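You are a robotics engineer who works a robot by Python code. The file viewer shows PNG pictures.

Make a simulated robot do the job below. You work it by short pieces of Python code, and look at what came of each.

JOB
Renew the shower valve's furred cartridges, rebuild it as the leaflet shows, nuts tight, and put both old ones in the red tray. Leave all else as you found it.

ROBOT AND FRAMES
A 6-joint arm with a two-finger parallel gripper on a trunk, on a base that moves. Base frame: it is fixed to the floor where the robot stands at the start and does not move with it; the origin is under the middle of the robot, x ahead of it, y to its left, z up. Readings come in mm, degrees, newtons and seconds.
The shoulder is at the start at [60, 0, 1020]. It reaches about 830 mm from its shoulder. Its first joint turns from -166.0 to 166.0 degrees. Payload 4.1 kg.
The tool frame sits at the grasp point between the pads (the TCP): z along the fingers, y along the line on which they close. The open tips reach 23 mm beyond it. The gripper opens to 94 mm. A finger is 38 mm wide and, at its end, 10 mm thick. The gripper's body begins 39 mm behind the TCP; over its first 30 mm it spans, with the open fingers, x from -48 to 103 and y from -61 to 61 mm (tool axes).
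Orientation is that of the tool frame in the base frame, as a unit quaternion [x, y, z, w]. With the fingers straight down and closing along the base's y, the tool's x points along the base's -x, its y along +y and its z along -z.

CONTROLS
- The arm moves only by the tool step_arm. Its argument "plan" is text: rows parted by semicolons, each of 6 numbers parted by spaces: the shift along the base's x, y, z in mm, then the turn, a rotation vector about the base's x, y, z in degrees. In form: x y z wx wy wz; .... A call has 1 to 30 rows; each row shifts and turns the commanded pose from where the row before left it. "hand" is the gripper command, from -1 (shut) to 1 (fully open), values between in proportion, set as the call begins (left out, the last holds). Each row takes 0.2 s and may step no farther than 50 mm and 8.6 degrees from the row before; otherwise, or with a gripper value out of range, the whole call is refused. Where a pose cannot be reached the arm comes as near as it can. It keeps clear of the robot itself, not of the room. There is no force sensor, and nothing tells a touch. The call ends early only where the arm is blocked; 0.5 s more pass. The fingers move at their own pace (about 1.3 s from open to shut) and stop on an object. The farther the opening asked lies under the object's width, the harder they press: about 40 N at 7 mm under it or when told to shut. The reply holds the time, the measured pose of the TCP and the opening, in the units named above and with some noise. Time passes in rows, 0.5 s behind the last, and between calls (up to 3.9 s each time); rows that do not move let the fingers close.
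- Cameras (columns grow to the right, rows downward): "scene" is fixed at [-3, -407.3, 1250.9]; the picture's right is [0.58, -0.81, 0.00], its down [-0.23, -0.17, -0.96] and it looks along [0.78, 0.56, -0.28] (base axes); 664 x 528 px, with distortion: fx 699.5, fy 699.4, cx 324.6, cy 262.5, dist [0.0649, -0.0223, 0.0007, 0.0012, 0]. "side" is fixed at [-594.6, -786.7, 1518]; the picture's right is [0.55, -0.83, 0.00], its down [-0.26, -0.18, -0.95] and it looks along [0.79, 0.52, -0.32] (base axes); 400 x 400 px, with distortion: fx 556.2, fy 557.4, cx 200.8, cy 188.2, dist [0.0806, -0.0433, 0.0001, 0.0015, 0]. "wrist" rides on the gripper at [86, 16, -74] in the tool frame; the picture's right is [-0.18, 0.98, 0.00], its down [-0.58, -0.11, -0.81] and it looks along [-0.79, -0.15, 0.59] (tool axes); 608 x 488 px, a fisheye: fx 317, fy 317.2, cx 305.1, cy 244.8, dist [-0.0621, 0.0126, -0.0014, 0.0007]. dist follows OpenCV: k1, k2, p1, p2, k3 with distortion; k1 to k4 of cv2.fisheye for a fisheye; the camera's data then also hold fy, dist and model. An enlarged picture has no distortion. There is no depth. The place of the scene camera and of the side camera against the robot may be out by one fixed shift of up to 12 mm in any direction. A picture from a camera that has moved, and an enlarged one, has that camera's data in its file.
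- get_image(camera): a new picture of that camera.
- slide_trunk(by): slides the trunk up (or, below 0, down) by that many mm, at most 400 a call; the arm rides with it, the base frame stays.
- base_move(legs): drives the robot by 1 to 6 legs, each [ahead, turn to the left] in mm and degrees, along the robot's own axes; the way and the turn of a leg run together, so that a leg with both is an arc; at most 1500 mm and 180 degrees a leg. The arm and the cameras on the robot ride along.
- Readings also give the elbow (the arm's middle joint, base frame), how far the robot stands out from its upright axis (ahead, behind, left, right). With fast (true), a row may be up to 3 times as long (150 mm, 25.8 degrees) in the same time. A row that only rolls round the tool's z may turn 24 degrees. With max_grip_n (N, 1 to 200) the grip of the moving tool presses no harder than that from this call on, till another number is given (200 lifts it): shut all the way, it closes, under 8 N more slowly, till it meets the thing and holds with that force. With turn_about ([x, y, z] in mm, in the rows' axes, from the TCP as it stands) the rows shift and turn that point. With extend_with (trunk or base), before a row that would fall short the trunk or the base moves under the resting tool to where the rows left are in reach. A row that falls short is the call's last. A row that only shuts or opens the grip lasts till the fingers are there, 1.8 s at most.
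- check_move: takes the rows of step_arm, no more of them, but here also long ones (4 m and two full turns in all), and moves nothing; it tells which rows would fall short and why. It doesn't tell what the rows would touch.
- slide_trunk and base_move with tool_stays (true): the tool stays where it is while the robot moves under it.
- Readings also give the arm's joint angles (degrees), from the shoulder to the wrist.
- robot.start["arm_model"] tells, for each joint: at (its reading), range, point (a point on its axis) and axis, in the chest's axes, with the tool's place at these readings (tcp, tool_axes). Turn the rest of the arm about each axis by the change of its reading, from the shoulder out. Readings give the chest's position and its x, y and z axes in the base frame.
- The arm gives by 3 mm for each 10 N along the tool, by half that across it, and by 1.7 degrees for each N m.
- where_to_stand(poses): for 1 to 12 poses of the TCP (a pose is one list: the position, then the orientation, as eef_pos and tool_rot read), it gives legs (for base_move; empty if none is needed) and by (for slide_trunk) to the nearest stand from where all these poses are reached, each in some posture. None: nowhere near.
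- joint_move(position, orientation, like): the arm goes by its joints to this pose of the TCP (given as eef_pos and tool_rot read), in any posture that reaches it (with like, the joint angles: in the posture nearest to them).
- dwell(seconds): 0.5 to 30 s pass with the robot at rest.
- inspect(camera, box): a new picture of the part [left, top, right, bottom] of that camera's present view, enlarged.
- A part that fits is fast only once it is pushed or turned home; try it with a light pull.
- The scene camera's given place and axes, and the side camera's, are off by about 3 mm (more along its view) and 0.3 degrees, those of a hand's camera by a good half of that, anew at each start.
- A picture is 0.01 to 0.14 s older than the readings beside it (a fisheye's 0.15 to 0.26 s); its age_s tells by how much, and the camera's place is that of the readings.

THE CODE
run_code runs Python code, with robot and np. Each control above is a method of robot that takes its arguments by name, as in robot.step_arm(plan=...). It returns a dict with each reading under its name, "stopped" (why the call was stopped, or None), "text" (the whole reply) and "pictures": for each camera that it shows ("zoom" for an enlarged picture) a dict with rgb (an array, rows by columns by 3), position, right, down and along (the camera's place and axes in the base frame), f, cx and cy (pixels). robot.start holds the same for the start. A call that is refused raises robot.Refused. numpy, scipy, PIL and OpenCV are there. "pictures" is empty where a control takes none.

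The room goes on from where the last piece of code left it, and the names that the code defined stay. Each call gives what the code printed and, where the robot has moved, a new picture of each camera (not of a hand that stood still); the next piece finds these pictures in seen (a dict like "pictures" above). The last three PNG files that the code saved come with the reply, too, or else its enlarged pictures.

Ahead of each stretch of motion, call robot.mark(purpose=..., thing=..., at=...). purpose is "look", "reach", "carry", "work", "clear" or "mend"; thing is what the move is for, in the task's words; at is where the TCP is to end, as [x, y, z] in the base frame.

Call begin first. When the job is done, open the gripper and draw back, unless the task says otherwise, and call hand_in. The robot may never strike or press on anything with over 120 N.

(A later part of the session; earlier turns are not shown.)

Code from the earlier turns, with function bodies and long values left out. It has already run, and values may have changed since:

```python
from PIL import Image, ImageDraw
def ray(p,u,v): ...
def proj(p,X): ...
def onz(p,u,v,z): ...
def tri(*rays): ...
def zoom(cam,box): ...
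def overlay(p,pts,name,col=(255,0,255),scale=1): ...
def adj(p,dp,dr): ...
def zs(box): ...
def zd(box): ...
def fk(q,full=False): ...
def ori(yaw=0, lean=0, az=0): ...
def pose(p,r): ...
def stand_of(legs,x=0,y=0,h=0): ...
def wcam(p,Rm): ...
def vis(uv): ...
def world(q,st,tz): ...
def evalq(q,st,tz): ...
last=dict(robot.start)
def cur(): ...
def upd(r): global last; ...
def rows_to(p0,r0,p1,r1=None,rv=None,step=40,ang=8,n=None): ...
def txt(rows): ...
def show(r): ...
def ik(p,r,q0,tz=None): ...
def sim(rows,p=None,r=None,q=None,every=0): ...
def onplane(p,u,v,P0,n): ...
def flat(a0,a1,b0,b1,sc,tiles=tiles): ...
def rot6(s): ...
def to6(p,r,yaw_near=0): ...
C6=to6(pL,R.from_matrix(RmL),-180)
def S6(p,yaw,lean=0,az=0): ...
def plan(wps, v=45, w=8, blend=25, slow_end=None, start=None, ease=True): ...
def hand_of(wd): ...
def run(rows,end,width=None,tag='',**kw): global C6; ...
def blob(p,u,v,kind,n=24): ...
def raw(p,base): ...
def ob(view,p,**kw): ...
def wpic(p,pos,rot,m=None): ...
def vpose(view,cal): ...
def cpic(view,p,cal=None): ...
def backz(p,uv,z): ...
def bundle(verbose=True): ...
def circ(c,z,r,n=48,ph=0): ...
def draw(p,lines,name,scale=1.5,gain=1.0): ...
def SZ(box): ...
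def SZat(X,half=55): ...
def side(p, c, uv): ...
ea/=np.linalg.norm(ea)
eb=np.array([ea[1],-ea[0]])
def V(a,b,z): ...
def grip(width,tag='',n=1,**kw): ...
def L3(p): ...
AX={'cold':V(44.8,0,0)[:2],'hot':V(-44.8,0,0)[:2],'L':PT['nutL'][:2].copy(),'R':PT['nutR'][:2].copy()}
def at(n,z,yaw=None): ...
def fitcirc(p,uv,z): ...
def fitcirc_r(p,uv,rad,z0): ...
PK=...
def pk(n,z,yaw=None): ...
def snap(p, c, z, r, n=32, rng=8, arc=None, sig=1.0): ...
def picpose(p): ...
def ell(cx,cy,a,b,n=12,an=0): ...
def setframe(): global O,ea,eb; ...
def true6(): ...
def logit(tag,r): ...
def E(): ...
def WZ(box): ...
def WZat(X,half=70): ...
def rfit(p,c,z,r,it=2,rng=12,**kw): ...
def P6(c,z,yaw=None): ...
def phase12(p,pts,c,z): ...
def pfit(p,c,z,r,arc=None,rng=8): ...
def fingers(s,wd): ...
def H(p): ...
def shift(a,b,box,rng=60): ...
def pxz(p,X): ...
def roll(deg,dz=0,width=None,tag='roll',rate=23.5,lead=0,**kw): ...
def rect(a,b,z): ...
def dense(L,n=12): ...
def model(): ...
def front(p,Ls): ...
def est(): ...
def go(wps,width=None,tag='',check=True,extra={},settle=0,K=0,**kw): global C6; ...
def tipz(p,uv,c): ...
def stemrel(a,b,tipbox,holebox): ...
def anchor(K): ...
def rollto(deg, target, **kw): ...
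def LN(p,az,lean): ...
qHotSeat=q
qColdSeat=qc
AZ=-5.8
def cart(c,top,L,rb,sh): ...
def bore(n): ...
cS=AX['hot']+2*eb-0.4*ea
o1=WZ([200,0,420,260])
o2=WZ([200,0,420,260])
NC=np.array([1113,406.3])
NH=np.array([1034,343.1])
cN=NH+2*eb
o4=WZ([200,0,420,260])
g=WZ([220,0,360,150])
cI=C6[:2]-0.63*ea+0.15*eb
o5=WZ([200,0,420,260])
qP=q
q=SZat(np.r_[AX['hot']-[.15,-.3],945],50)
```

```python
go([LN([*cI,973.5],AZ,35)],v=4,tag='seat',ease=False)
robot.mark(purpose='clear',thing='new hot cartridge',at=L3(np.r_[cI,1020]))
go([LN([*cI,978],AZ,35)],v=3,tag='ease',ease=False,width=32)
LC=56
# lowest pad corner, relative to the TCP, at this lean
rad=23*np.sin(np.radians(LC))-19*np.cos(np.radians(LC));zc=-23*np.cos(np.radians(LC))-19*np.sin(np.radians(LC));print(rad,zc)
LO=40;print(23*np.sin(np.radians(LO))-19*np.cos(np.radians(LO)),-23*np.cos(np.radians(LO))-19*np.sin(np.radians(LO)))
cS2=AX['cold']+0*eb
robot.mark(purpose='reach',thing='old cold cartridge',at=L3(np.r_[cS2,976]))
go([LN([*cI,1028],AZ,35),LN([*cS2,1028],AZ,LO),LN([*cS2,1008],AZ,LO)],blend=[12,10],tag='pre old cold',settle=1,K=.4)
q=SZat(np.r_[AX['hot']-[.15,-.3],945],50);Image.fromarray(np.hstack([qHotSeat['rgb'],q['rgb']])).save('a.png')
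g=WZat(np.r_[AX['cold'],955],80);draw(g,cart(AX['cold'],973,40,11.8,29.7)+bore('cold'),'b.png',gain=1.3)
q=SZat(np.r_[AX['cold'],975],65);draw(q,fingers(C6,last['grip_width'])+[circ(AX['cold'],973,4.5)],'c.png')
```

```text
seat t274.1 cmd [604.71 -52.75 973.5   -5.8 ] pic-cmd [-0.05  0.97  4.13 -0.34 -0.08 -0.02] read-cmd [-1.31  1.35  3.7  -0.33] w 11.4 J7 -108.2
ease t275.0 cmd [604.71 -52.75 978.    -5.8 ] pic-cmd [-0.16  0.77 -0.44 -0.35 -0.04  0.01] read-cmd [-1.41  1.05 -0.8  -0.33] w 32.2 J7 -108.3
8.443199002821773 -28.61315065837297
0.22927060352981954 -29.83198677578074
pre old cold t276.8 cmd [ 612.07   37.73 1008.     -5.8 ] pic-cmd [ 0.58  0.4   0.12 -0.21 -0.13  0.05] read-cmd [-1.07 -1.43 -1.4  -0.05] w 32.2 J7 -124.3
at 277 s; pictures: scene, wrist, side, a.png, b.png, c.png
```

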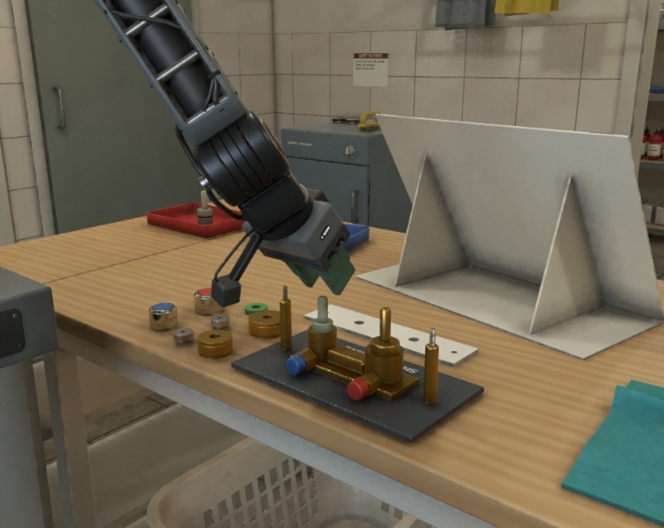

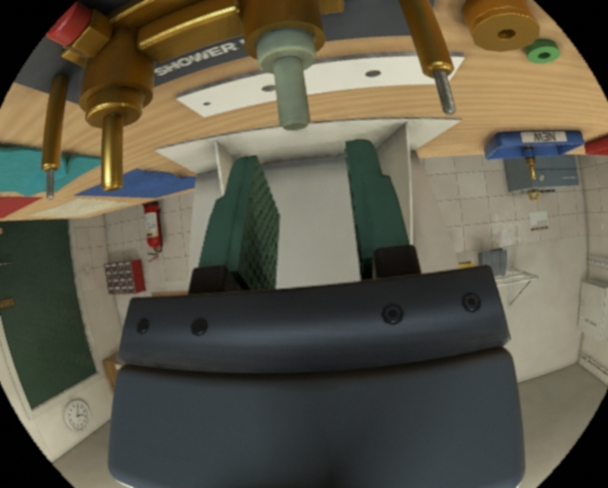

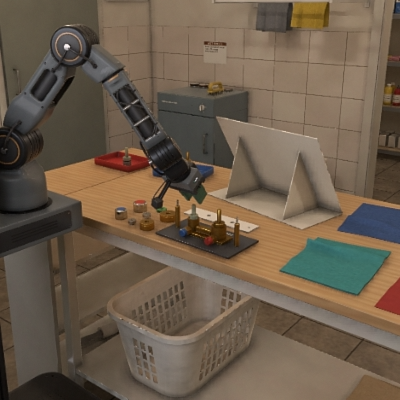

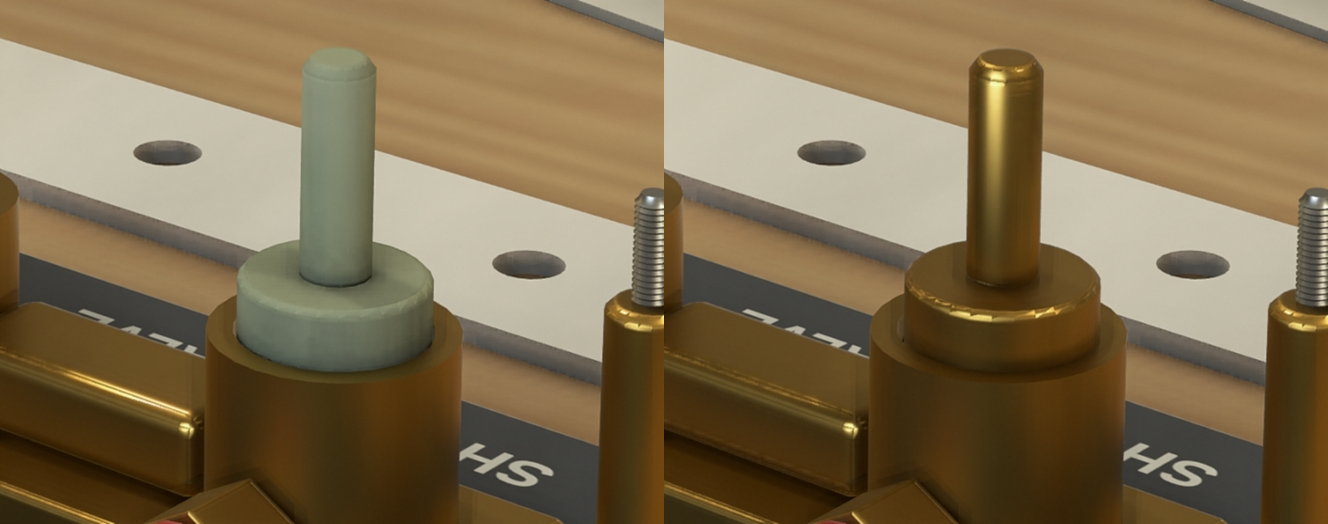

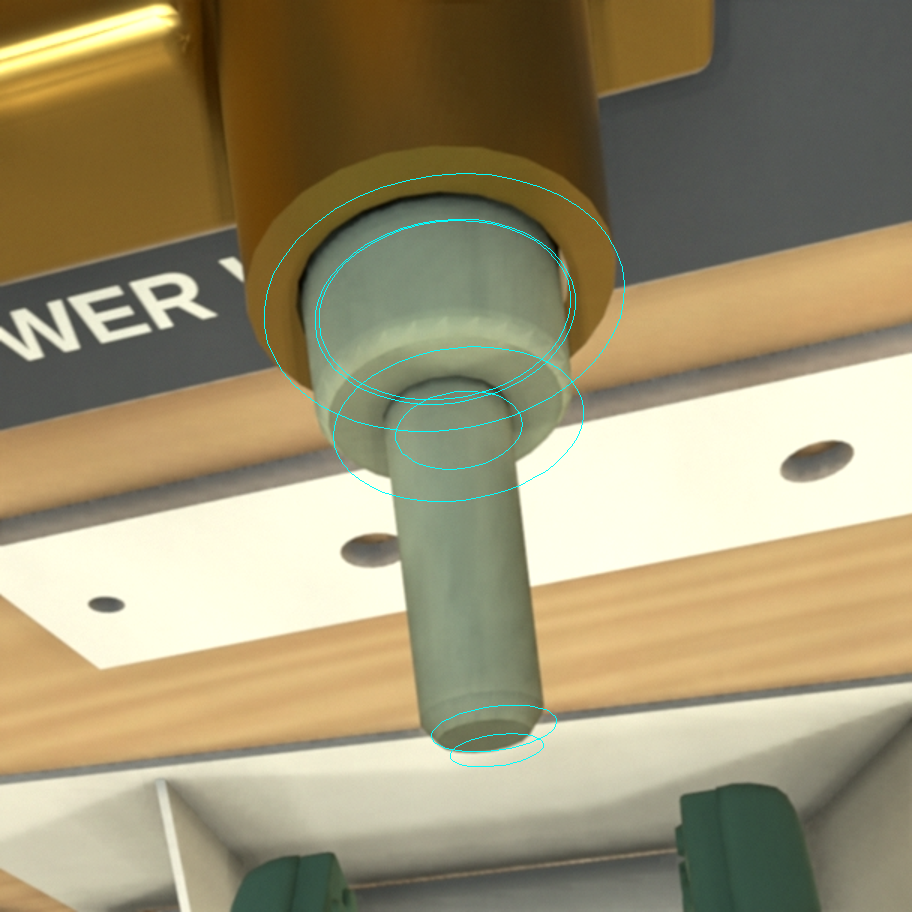

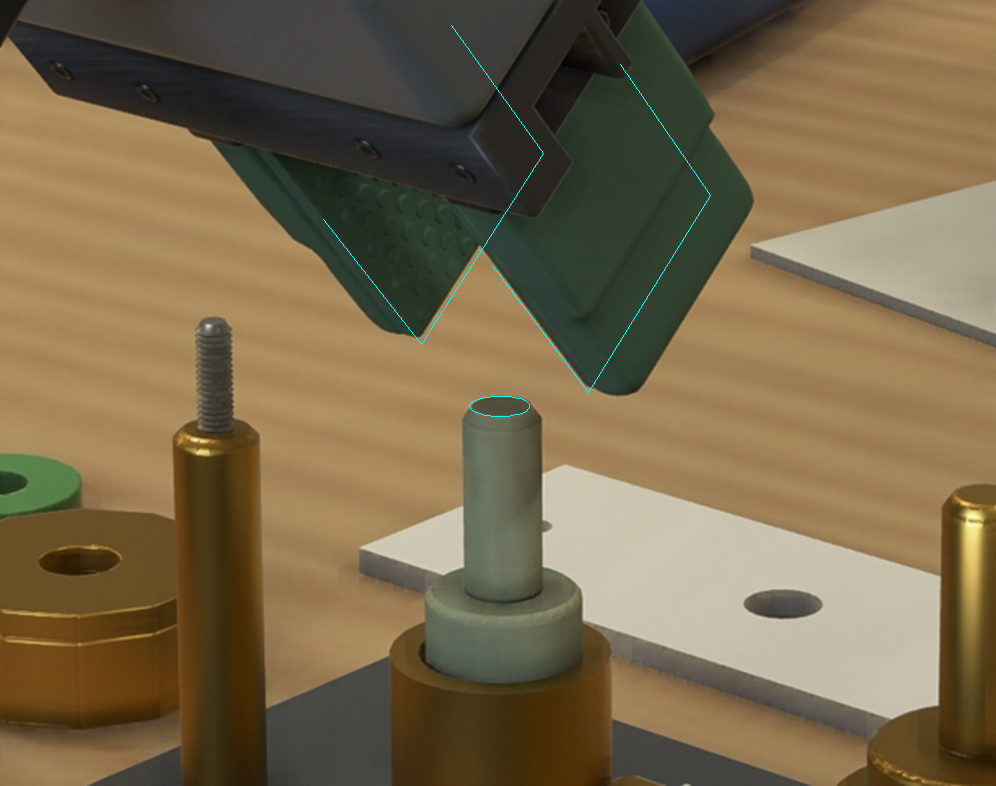

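```python
cS2=cS2-1.1*ea-0.5*eb
go([LN([*cS2,975.5],AZ,LO)],tag='down',slow_end=6)
grip(0,'shut');o1c=WZ([200,0,420,260]);qa=SZat(np.r_[AX['cold']-[.15,-.25],945],50)
robot.mark(purpose='work',thing='old cold cartridge',at=L3(np.r_[cS2,1025]))
go([LN([*cS2,977.7],AZ,LO)],v=3,tag='light pull',settle=1,ease=False)
qb=SZat(np.r_[AX['cold']-[.15,-.25],945],50);print(shift(qa,qb,(270,280,405,320),30),shift(qa,qb,(250,10,400,100),30))
Image.fromarray(np.hstack([qa['rgb'],qb['rgb']])).save('b.png')
```

```text
down t277.9 cmd [611.46  36.68 975.5   -5.8 ] pic-cmd [-0.57  0.69 -0.2  -0.13 -0.08  0.05] read-cmd [-1.36 -1.08 -0.2  -0.05] w 32.2 J7 -131.9
shut t278.9 cmd [611.46  36.68 975.5   -5.8 ] pic-cmd [-0.77  1.18 -0.32 -0.15 -0.04  0.05] read-cmd [-1.56 -0.68 -0.3  -0.05] w 10.9 J7 -131.9
light pull t279.4 cmd [611.46  36.68 977.7   -5.8 ] pic-cmd [-0.25  1.76 -1.83 -0.1  -0.06 -0.04] read-cmd [-1.56  0.52 -1.4  -0.05] w 10.8 J7 -131.5
[-0.34 -8.08  0.99] [ 0.02 -9.22  0.99]
at 279 s; pictures: scene, wrist, side, b.png
```

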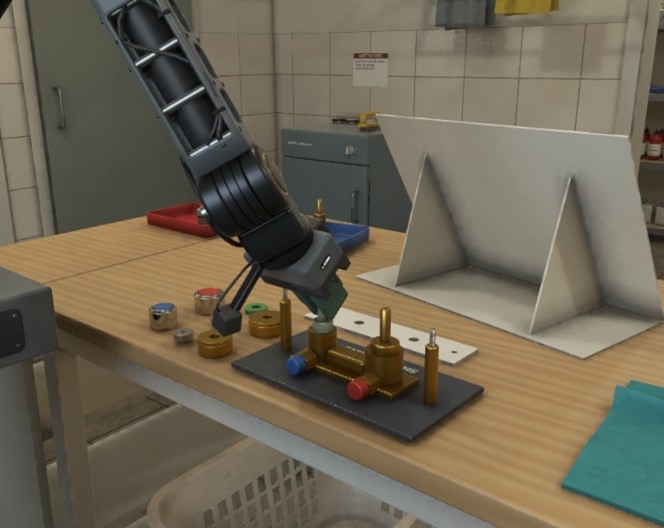

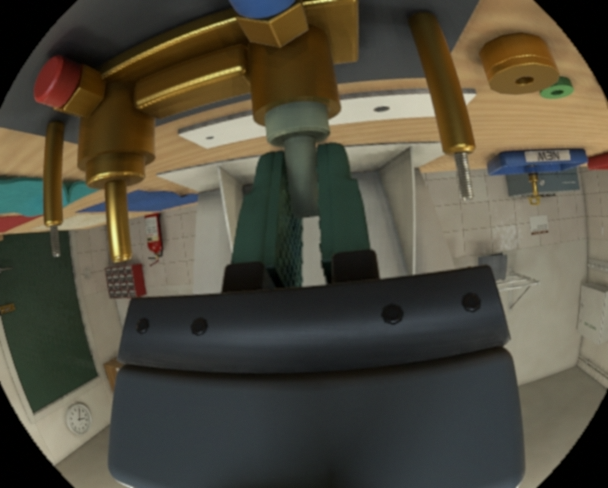

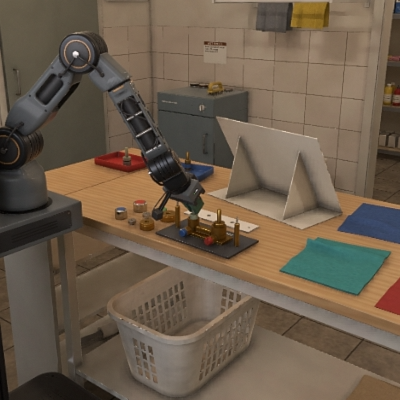

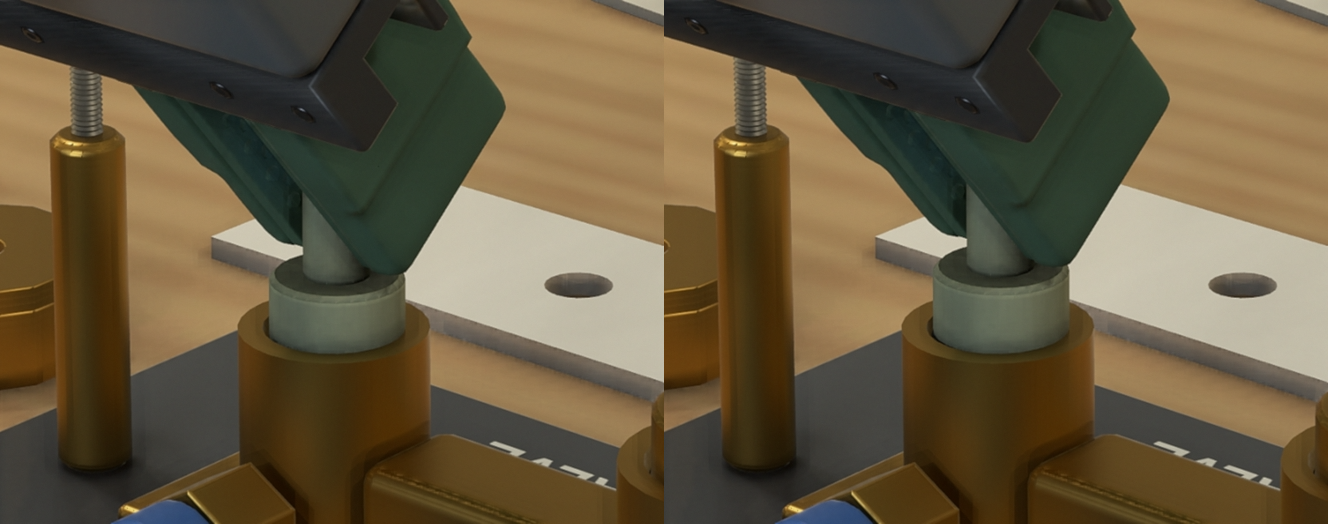

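```python
go([LN([*cS2,1020],AZ,LO)],v=9,tag='pull',settle=1)
o2c=WZ([200,0,420,260]);qOut=SZat(np.r_[AX['cold'],955],50)
draw(qOut,[circ(C6[:2],C6[2]-76.6+44,11.8),circ(C6[:2],C6[2]-76.6,10)]+bore('cold'),'a.png',gain=1.3)
RED2=np.array([1018,698.])
robot.mark(purpose='carry',thing='old cold cartridge',at=L3(np.r_[RED2,963.3]))
go([LN([*cS2,1072],AZ,LO),LN([760,260,1075],3,LO),LN([*RED2,1065],22,LO),LN([*RED2,963.5],22,LO)],blend=[25,120,45],w=8,v=40,slow_end=4,tag='set')
a1=SZ([150,160,250,240]);g=WZ([130,0,490,260])
Image.fromarray(a1['rgb']).save('b.png');Image.fromarray(g['rgb']).save('c.png')
```

```text
pull t280.8 cmd [ 611.46   36.68 1020.     -5.8 ] pic-cmd [-0.28 -0.33 -0.24 -0.11 -0.14  0.09] read-cmd [-1.36 -0.08 -1.9  -0.05] w 10.8 J7 -121.4
set t287.1 cmd [1018.   698.   963.5   22. ] pic-cmd [-1.39 -0.69 -0.49 -0.54 -0.23 -0.06] read-cmd [-2.2   1.8  -2.2  -0.53] w 10.8 J7 2.9
at 287 s; pictures: scene, wrist, side, a.png, b.png, c.png
```

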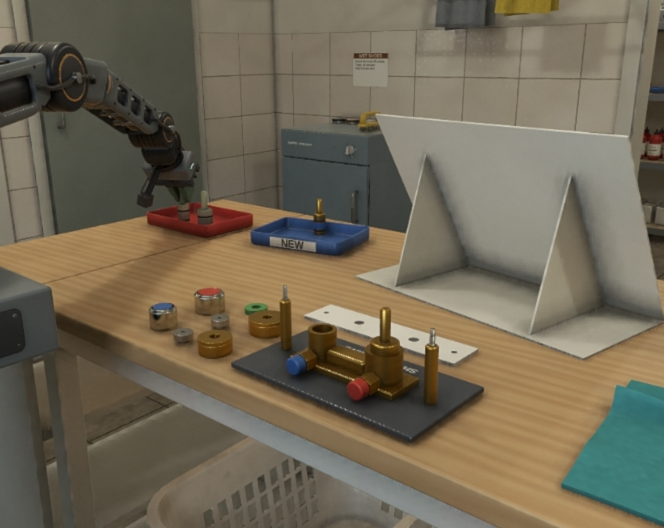

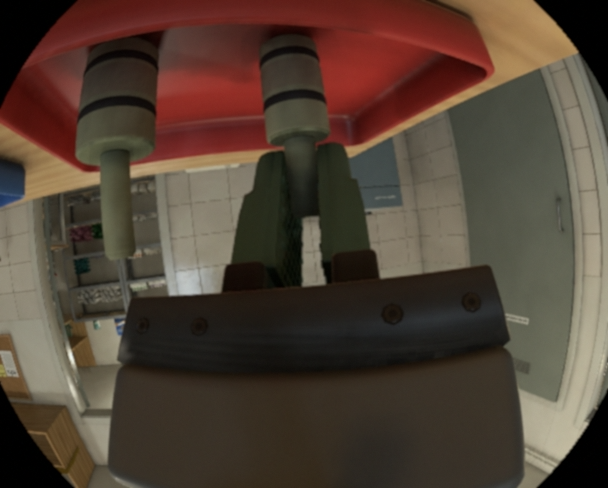

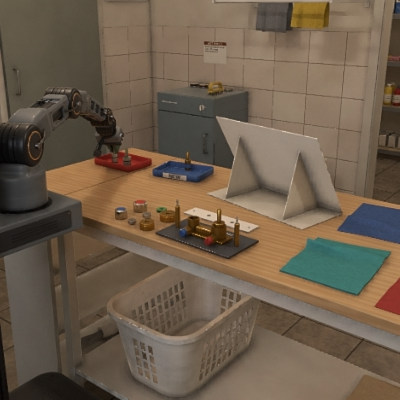

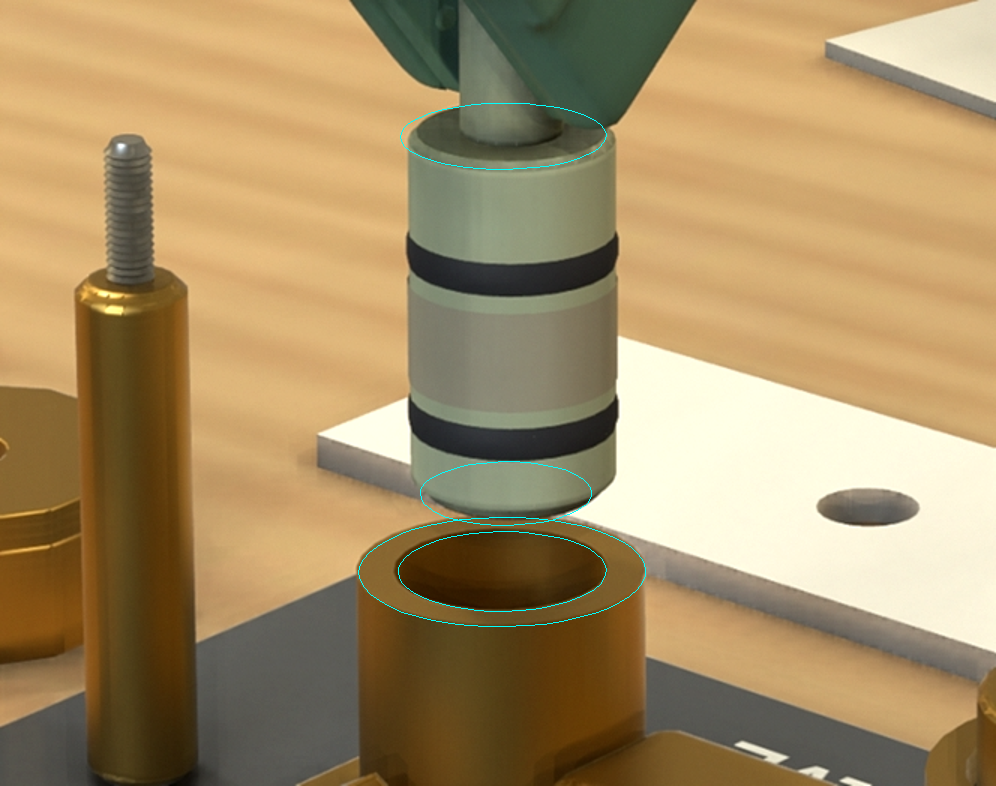

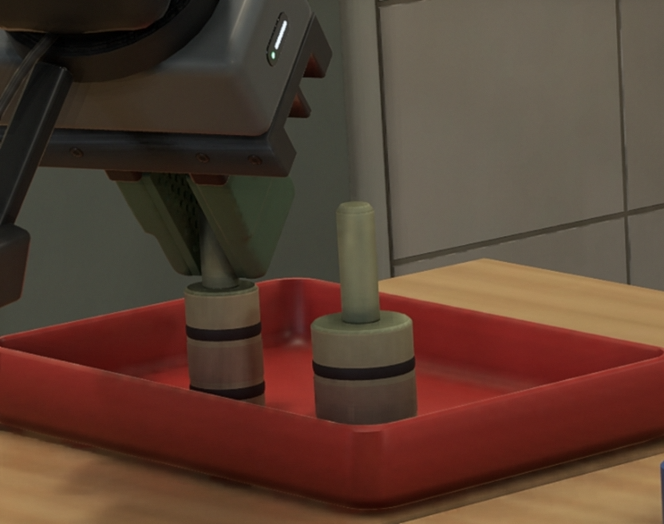

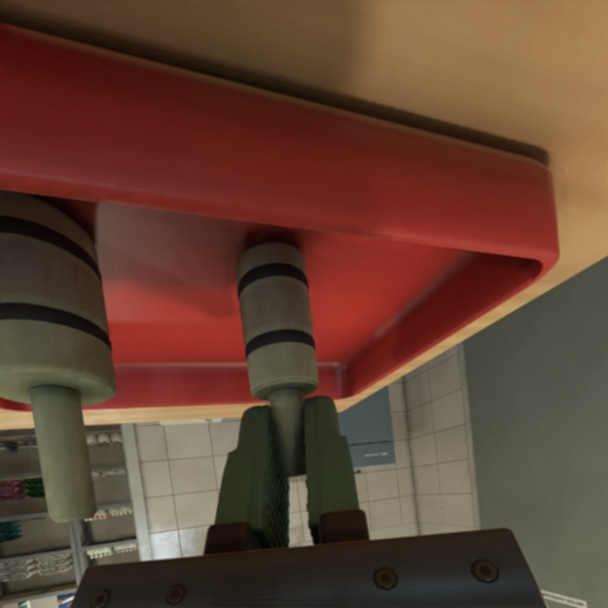

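```python
go([LN([*RED2,961.8],22,LO)],tag='touch',ease=False)
robot.mark(purpose='clear',thing='old cold cartridge',at=L3(np.r_[RED2,1020]))
grip(34,'open')
LC=53;AC=-1.0;dC=np.array([np.cos(np.radians(AC)),np.sin(np.radians(AC))]);cN=NC-5.5*dC
robot.mark(purpose='reach',thing='new cold cartridge',at=L3(np.r_[cN,961.5]))
go([LN([*(RED2-[3,1]),1040],22,LO),LN([*cN,1040],AC,LC),LN([*cN,998],AC,LC)],blend=[18,25],settle=1,K=.4,tag='pre new cold')
g=WZat(np.r_[NC,940],75);draw(g,cart(NC,959.7,73.7,11.8,29.7),'a.png',gain=1.3)
q=SZ([255,150,365,262]);
def camhull(s): return [s[:3]+rot6(s).apply([[92,y,-63],[124,y,-85]]) for y in(0,32)]
draw(q,fingers(C6,last['grip_width'])+cart(NC,958.7,73.7,11.8,29.7)+camhull(C6),'b.png',gain=1.3)
```

```text
touch t287.5 cmd [1018.   698.   961.8   22. ] pic-cmd [-2.09  0.78 -0.27 -0.53 -0.32  0.  ] read-cmd [-3.3   1.   -1.2  -0.53] w 10.8 J7 2.9
open t288.4 cmd [1018.   698.   961.8   22. ] pic-cmd [-2.09  0.88 -0.48 -0.52 -0.34  0.01] read-cmd [-3.3   1.1  -1.3  -0.53] w 33.9 J7 2.9
pre new cold t291.4 cmd [1107.5  406.4  998.    -1. ] pic-cmd [-0.87  0.35 -0.48 -0.29  0.25 -0.  ] read-cmd [-1.8  -0.2   0.3  -0.28] w 33.9 J7 1.9
at 291 s; pictures: scene, wrist, side, a.png, b.png
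```

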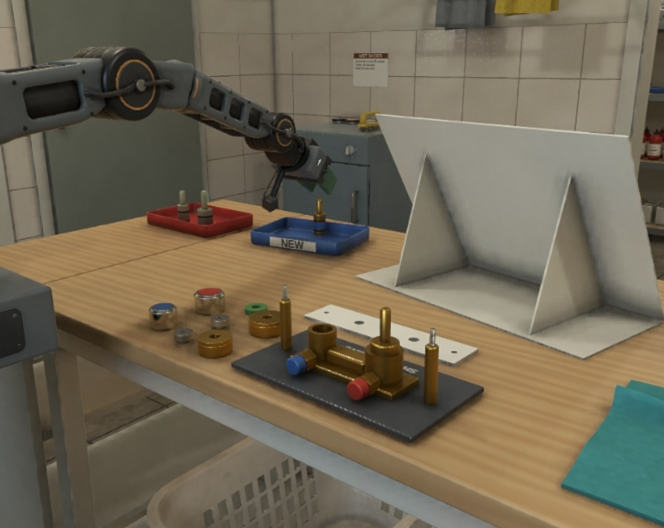

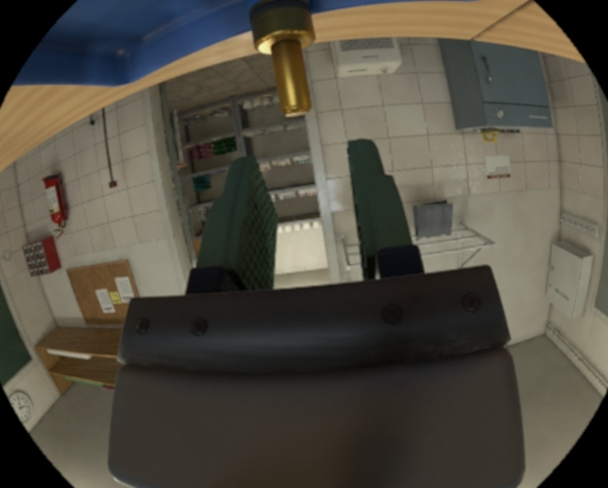

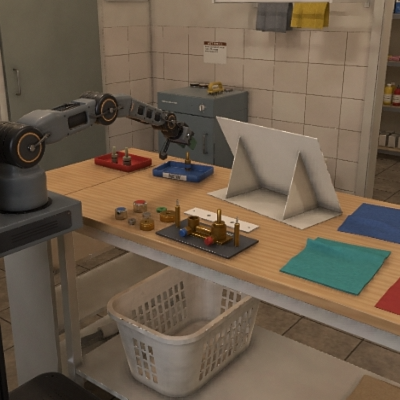

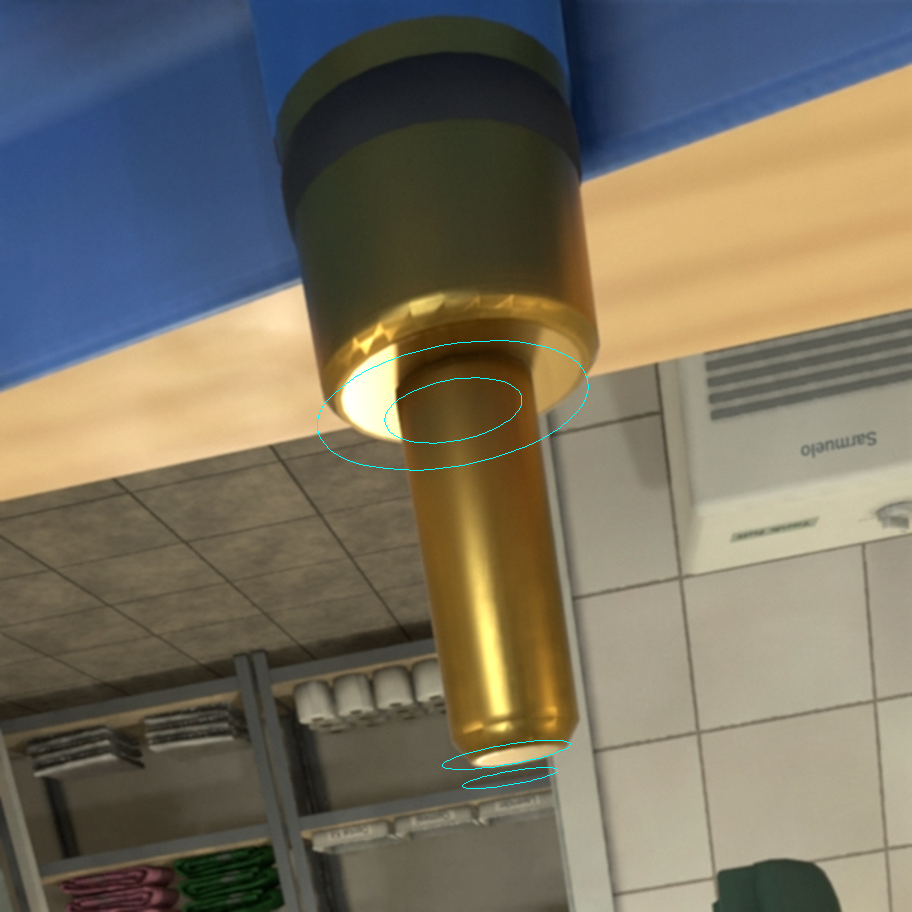

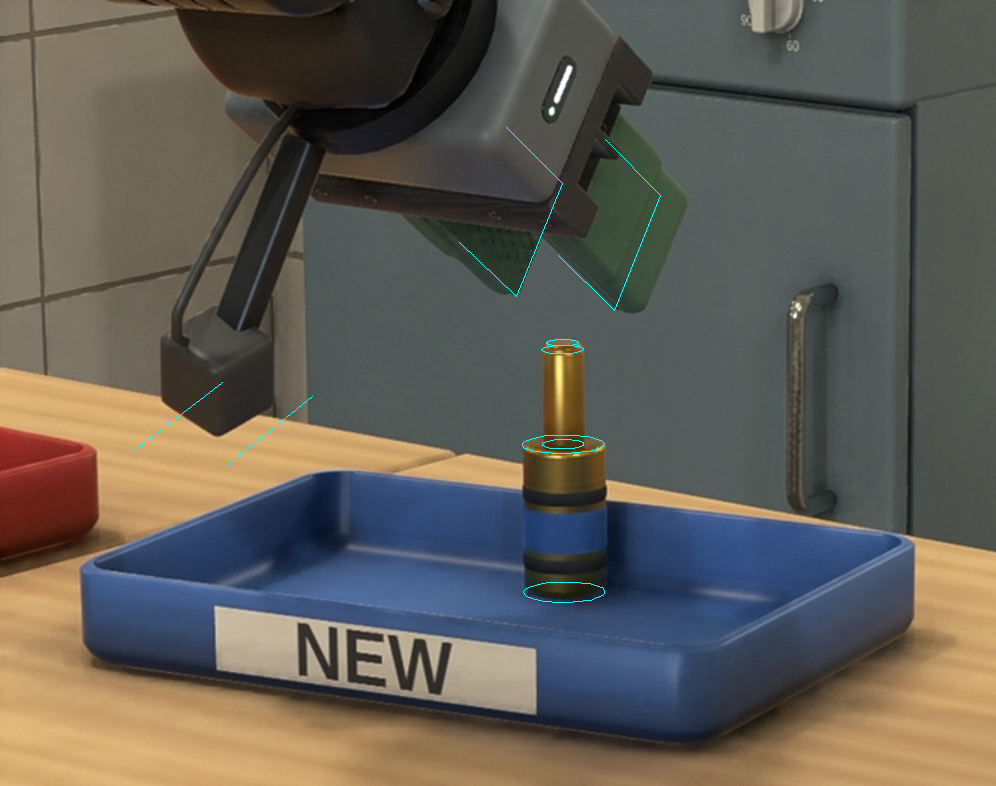

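```python
cN=cN+[1.5,1.1]
go([LN([*cN,960.4],AC,LC)],tag='down',slow_end=6)
grip(0,'shut');o3c=WZ([200,0,420,260])
cS3=AX['cold']-5.5*eb-0.7*ea
robot.mark(purpose='carry',thing='new cold cartridge',at=L3(np.r_[cS3,975]))
wps=[LN([*(cN-[4,0]),1040],AC,LC),LN([800,230,1072],AZ,LC),LN([*cS3,1072],AZ,LC),LN([*cS3,1016],AZ,LC)]
rows,Q=plan(wps,blend=[35,120,25],v=38,slow_end=5);print(sim(rows,C6[:3],rot6(C6),every=3)[3]);print(robot.check_move(plan=txt(rows))['text'])
Image.fromarray(o3c['rgb']).save('a.png')
```

```text
down t292.7 cmd [1109.   407.5  960.4   -1. ] pic-cmd [-0.32 -0.59 -0.54 -0.26  0.25  0.08] read-cmd [-1.   -0.5  -0.9  -0.28] w 33.9 J7 2.4
shut t293.6 cmd [1109.   407.5  960.4   -1. ] pic-cmd [ 0.18 -0.89 -0.43 -0.24  0.23  0.08] read-cmd [-0.5  -0.8  -0.8  -0.15] w 10.7 J7 2.3
0 [1108.4  407.5  972.3] [-5.65 78.63  0.   34.17 -1.74 14.2   2.01] 0.0
3 [1070.64  387.5  1043.6 ] [-3.84 59.28  0.   59.09  3.9   8.68 -4.29] 0.0
6 [ 973.22  330.81 1053.83] [   2.55   41.6     0.     90.52  137.82    6.66 -141.39] 0.0
9 [ 876.07  273.61 1063.85] [  11.66   28.89    0.    111.28  139.18   16.2  -148.36] 0.0
12 [ 784.31  207.8  1070.32] [  25.51   20.55    0.    123.86  123.57   24.92 -142.61] 0.0
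15 [ 700.88  131.43 1072.  ] [  43.28   18.43    0.    126.86  103.57   34.51 -136.13] 0.0
18 [ 627.93   58.88 1072.  ] [  59.09   21.29    0.    122.23   87.42   43.49 -131.95] 0.0
21 [ 606.53   37.6  1031.9 ] [  63.28   28.59    0.    119.95   89.11   45.68 -139.21] 0.0
23 [ 606.53   37.6  1016.  ] [  63.28   31.03    0.    119.77   91.33   45.69 -142.37] 0.0
2.5229447120455806e-12
every row is in reach
at 294 s; pictures: scene, wrist, side, a.png
```

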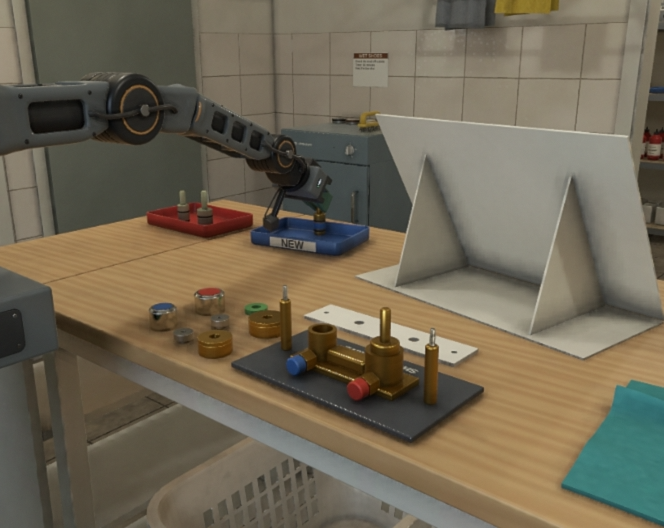

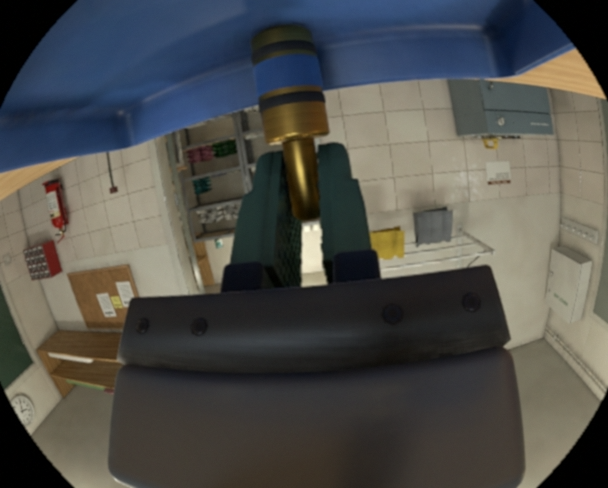

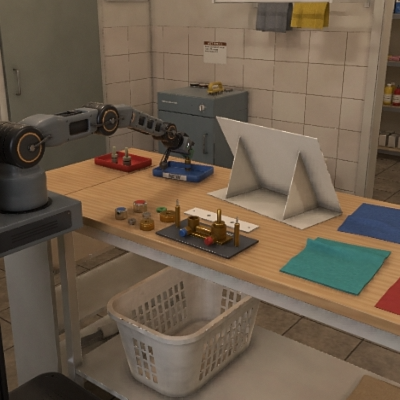

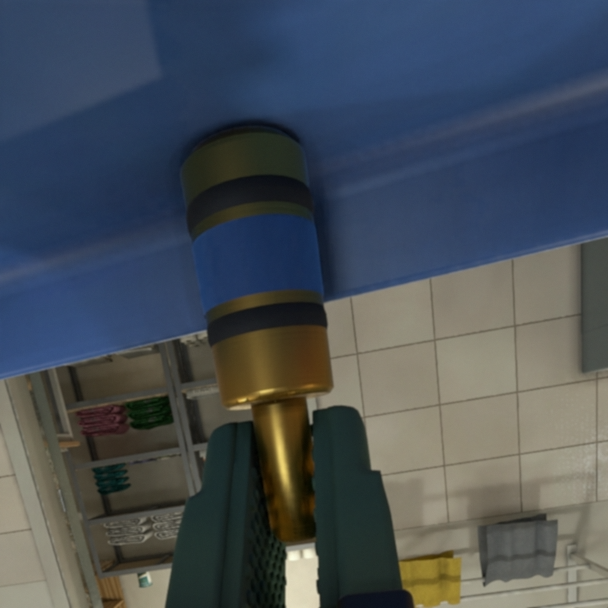

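```python
wps=[LN([*(cN-[6,0]),1035],AC,LC),LN([930,345,1085],0,36),LN([740,190,1090],AZ,38),LN([*cS3,1075],AZ,LC),LN([*cS3,1016],AZ,LC)]
rows,Q=plan(wps,blend=[35,100,100,25],v=38,slow_end=5);_,_,qs,wr=sim(rows,C6[:3],rot6(C6),every=3);print(wr,np.abs(np.diff(qs,axis=0)).max(0),qs[:,5].min())
if np.abs(np.diff(qs,axis=0)).max()<17 and wr<1:
    run(rows+[np.zeros(6)]*2,Q[-1],tag='over bore');anchor(.3)
    q=SZat(np.r_[AX['cold'],955],50);cc=C6[:2]+5.5*eb;zb=C6[2]-76.2
    draw(q,[circ(cc,zb+44,11.8),circ(cc,zb+2,11.8)]+bore('cold'),'b.png',gain=1.3)
    g=WZ([220,0,360,150]);draw(g,[circ(cc,zb+44,11.8),circ(cc,zb+2,11.8)]+bore('cold'),'c.png',gain=1.3)
```

```text
0 [1108.08  407.5   971.79] [-5.65 78.55  0.   34.42 -1.76 14.04  2.03] 0.0
3 [1068.73  395.12 1044.9 ] [-4.41 59.43  0.   57.09  2.71 13.87 -3.23] 0.0
6 [ 969.41  356.45 1072.  ] [  0.15  40.13   0.    83.97  13.71  15.95 -17.64] 0.0
9 [ 876.2   300.11 1085.84] [  8.1   26.45   0.   102.94  27.46  16.24 -36.59] 0.0
12 [ 790.83  230.74 1088.35] [ 20.39  17.44   0.   116.7   53.    16.85 -69.81] 0.0
15 [ 711.07  155.03 1085.92] [  37.13   13.99    0.    124.11   75.67   24.85 -104.14] 0.0
18 [ 640.15   75.98 1078.78] [  55.29   18.28    0.    123.15   83.36   38.99 -125.14] 0.0
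21 [ 606.53   37.6  1045.78] [  63.28   26.52    0.    119.99   87.13   45.75 -136.37] 0.0
24 [ 606.53   37.6  1016.  ] [  63.28   31.03    0.    119.77   91.33   45.69 -142.37] 0.0
2.1029932928384787e-11 [ 6.31  8.91  0.   12.58  8.84  5.   12.17] 13.86746791589506
over bore t299.1 cmd [ 606.53   37.6  1016.     -5.8 ] pic-cmd [-0.89  0.73 -1.41 -0.64 -0.22  0.06] read-cmd [-2.33  0.7  -2.8  -0.61] w 10.6 J7 -143.2
at 299 s; pictures: scene, wrist, side, b.png, c.png
```

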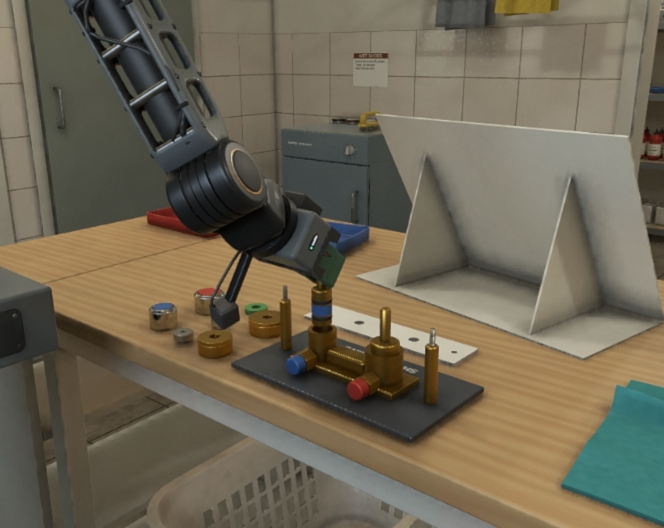

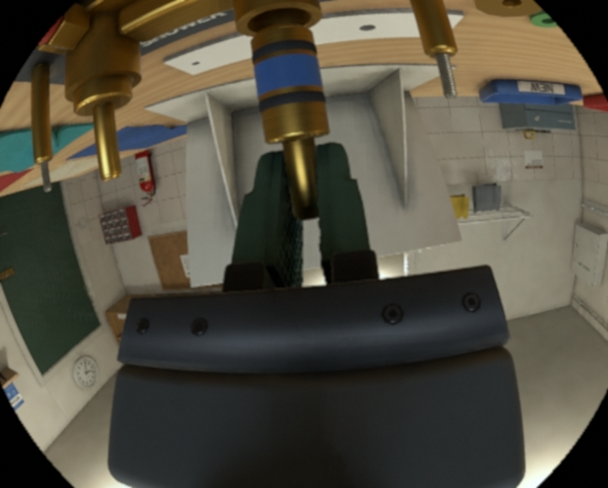

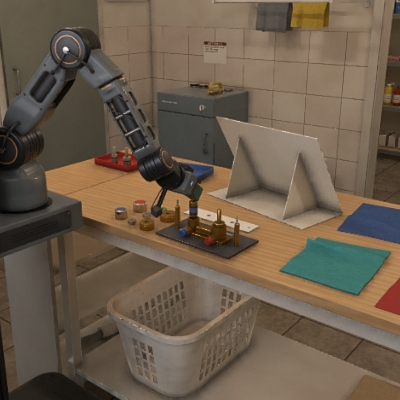

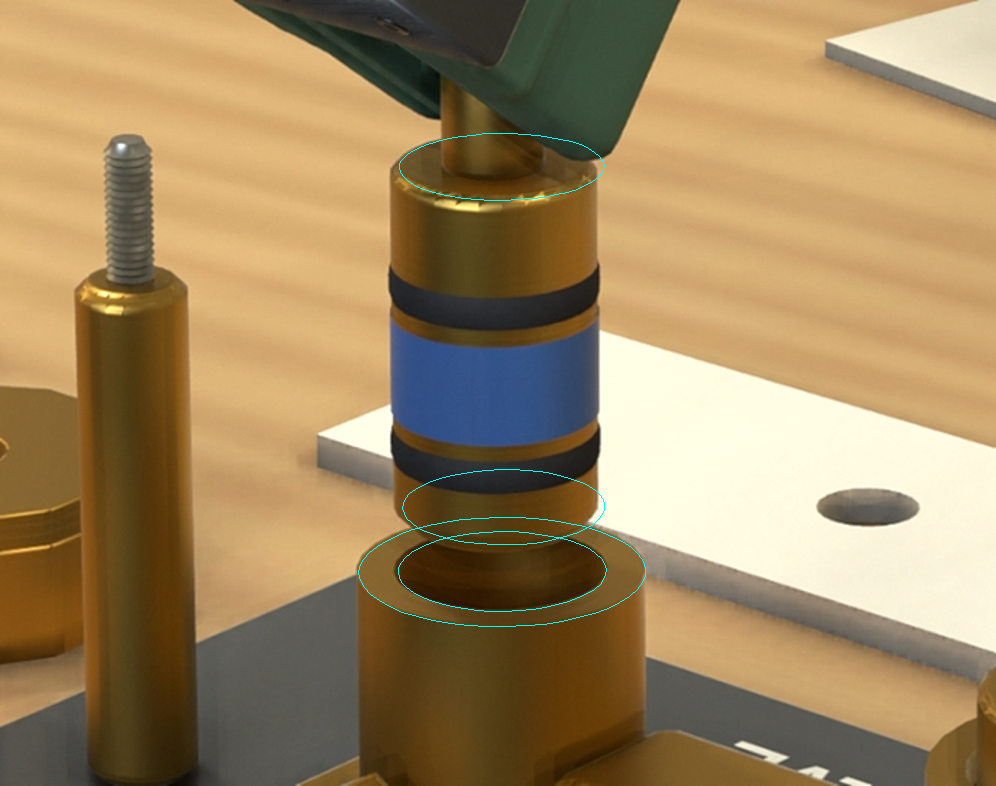

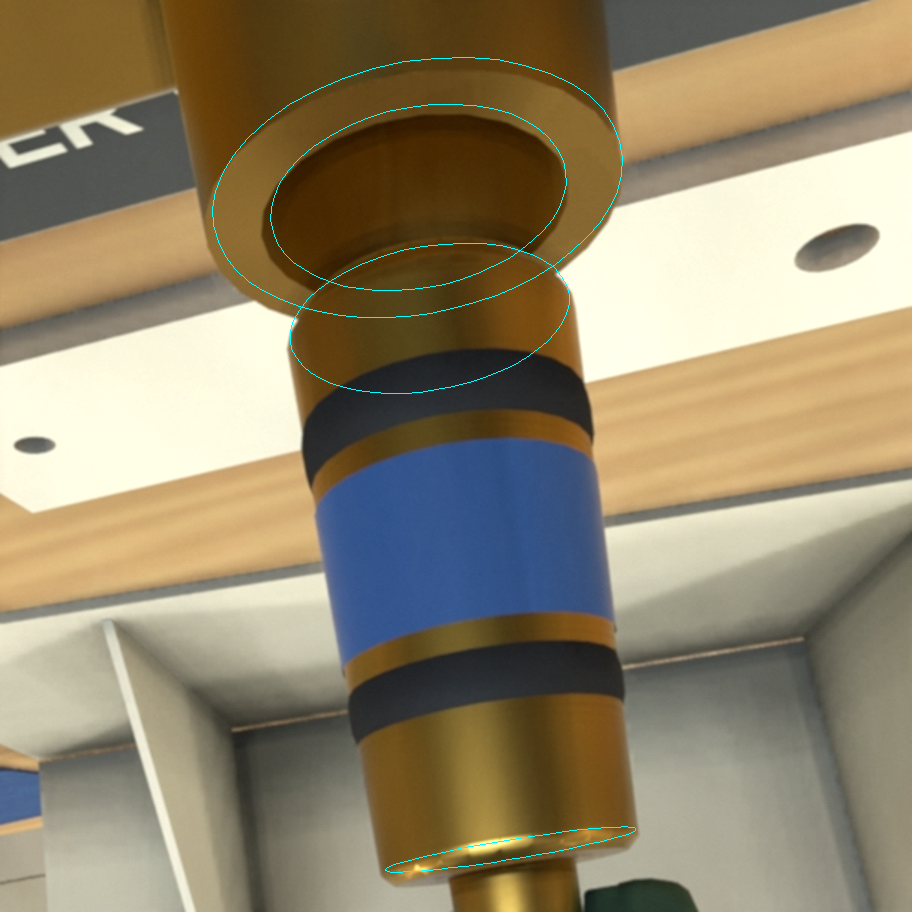

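```python
cI=C6[:2]+1.05*eb
robot.mark(purpose='work',thing='new cold cartridge',at=L3(np.r_[cI,975.5]))
go([LN([*cI,1012],AZ,LC),LN([*cI,972.0],AZ,LC)],v=6,blend=2,tag='insert',settle=1)
q=SZat(np.r_[AX['cold']-[.15,-.25],945],50);Image.fromarray(np.hstack([qColdSeat['rgb'],q['rgb']])).save('b.png')
```

```text
insert t301.0 cmd [607.37  37.66 972.    -5.8 ] pic-cmd [-0.08 -0.02  1.26 -0.49 -0.35 -0.35] read-cmd [-1.67  1.04  0.5  -0.49] w 10.6 J7 -151.3
at 301 s; pictures: scene, wrist, side, b.png
```

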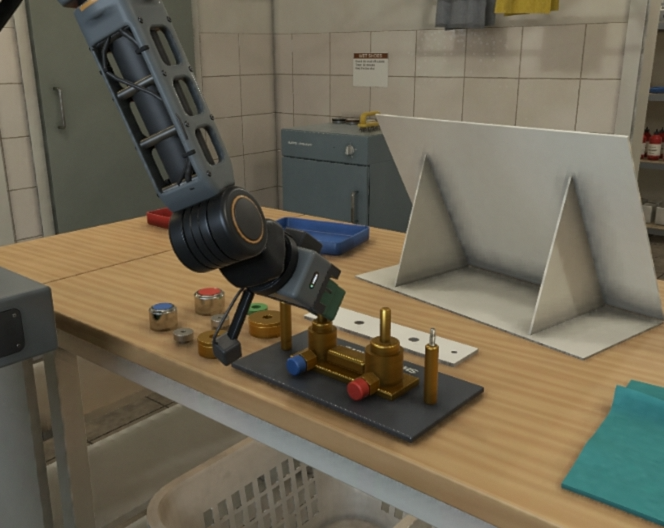

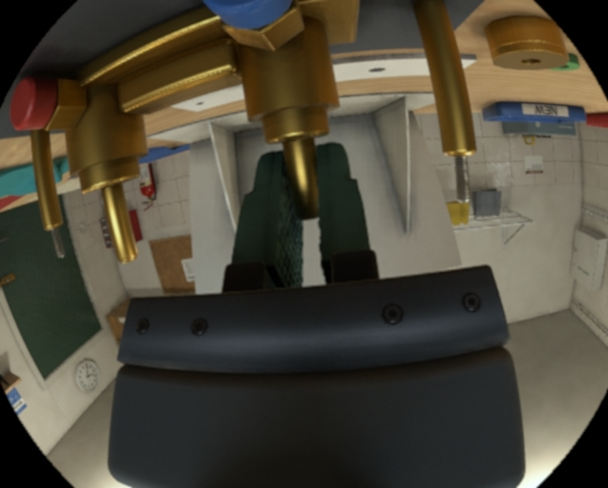

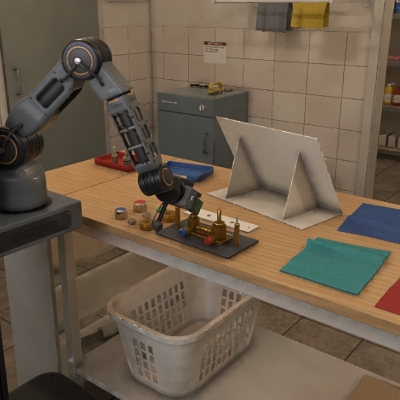

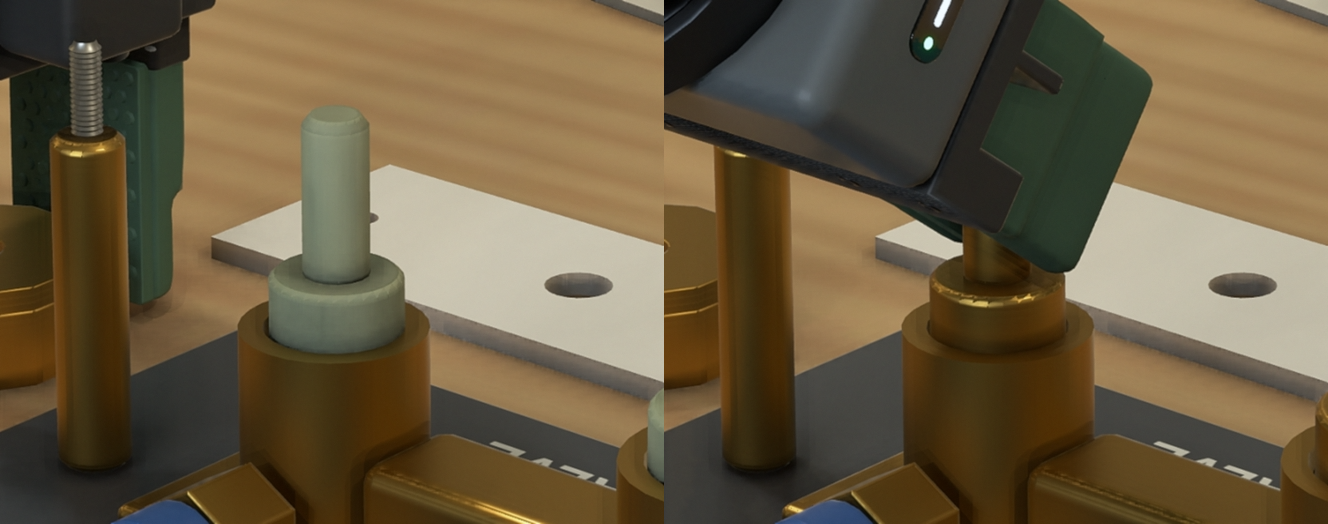

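```python
robot.mark(purpose='clear',thing='new cold cartridge',at=L3(np.r_[cI,1030]))
go([LN([*cI,975],AZ,LC)],v=3,tag='ease',ease=False,width=30)
robot.mark(purpose='reach',thing='hot cap nut',at=L3(pk('capH',907.5)))
cg=PK['capH']-1.8*ea
rows,Q=plan([LN([*cI,1035],AZ,LC),S6(np.r_[(cI+cg)/2,1050],-50,20,AZ),P6(cg,1000),P6(cg,950)],blend=[20,40,20],w=8.4);print(sim(rows,C6[:3],rot6(C6))[3])
run(rows[:3],Q[3],tag='up');run(rows[3:]+[np.zeros(6)],Q[-1],width=64,tag='pre capH');anchor(.4)
g=WZat(np.r_[cg,903],75);xh,rs=pfit(g,cg,902.2,25.8,rng=20);xh,rs=pfit(g,xh,902.2,25.6,rng=7);print(xh,rs,xh[:2]-cg)
draw(g,[circ(xh,902.2,xh[3]/np.cos(np.pi/12),12,xh[2]+15)],'a.png',gain=1.3)
q=SZat(np.r_[cg,915],50);draw(q,fingers(C6,last['grip_width'])+[circ(xh,902.4,26)],'b.png')
qNew=SZ([262,280,452,420]);Image.fromarray(qNew['rgb']).save('c.png')
```

```text
ease t301.8 cmd [607.37  37.66 975.    -5.8 ] pic-cmd [ 0.08 -0.23 -1.19 -0.61 -0.31  0.12] read-cmd [-1.17  0.54 -2.6  -0.6 ] w 29.8 J7 -150.6
1.6217540178212892e-12
up t302.9 cmd [ 609.8    43.05 1032.07   -9.52] pic-cmd [-0.43 -1.35 -1.77 -0.63 -0.25  0.03] read-cmd [-1.   -0.95 -1.87 -0.62] w 29.8 J7 -132.9
pre capH t306.3 cmd [664.94 165.8  950.   -95.8 ] pic-cmd [ 1.65 -0.1   0.35 -0.35 -0.01  0.3 ] read-cmd [-1.34 -0.2  -1.7  -0.36] w 63.6 J7 60.0
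[664.79 168.47  24.2   24.64] 0.08963525763469882 [-0.15  2.67]
at 306 s; pictures: scene, wrist, side, a.png, b.png, c.png
```

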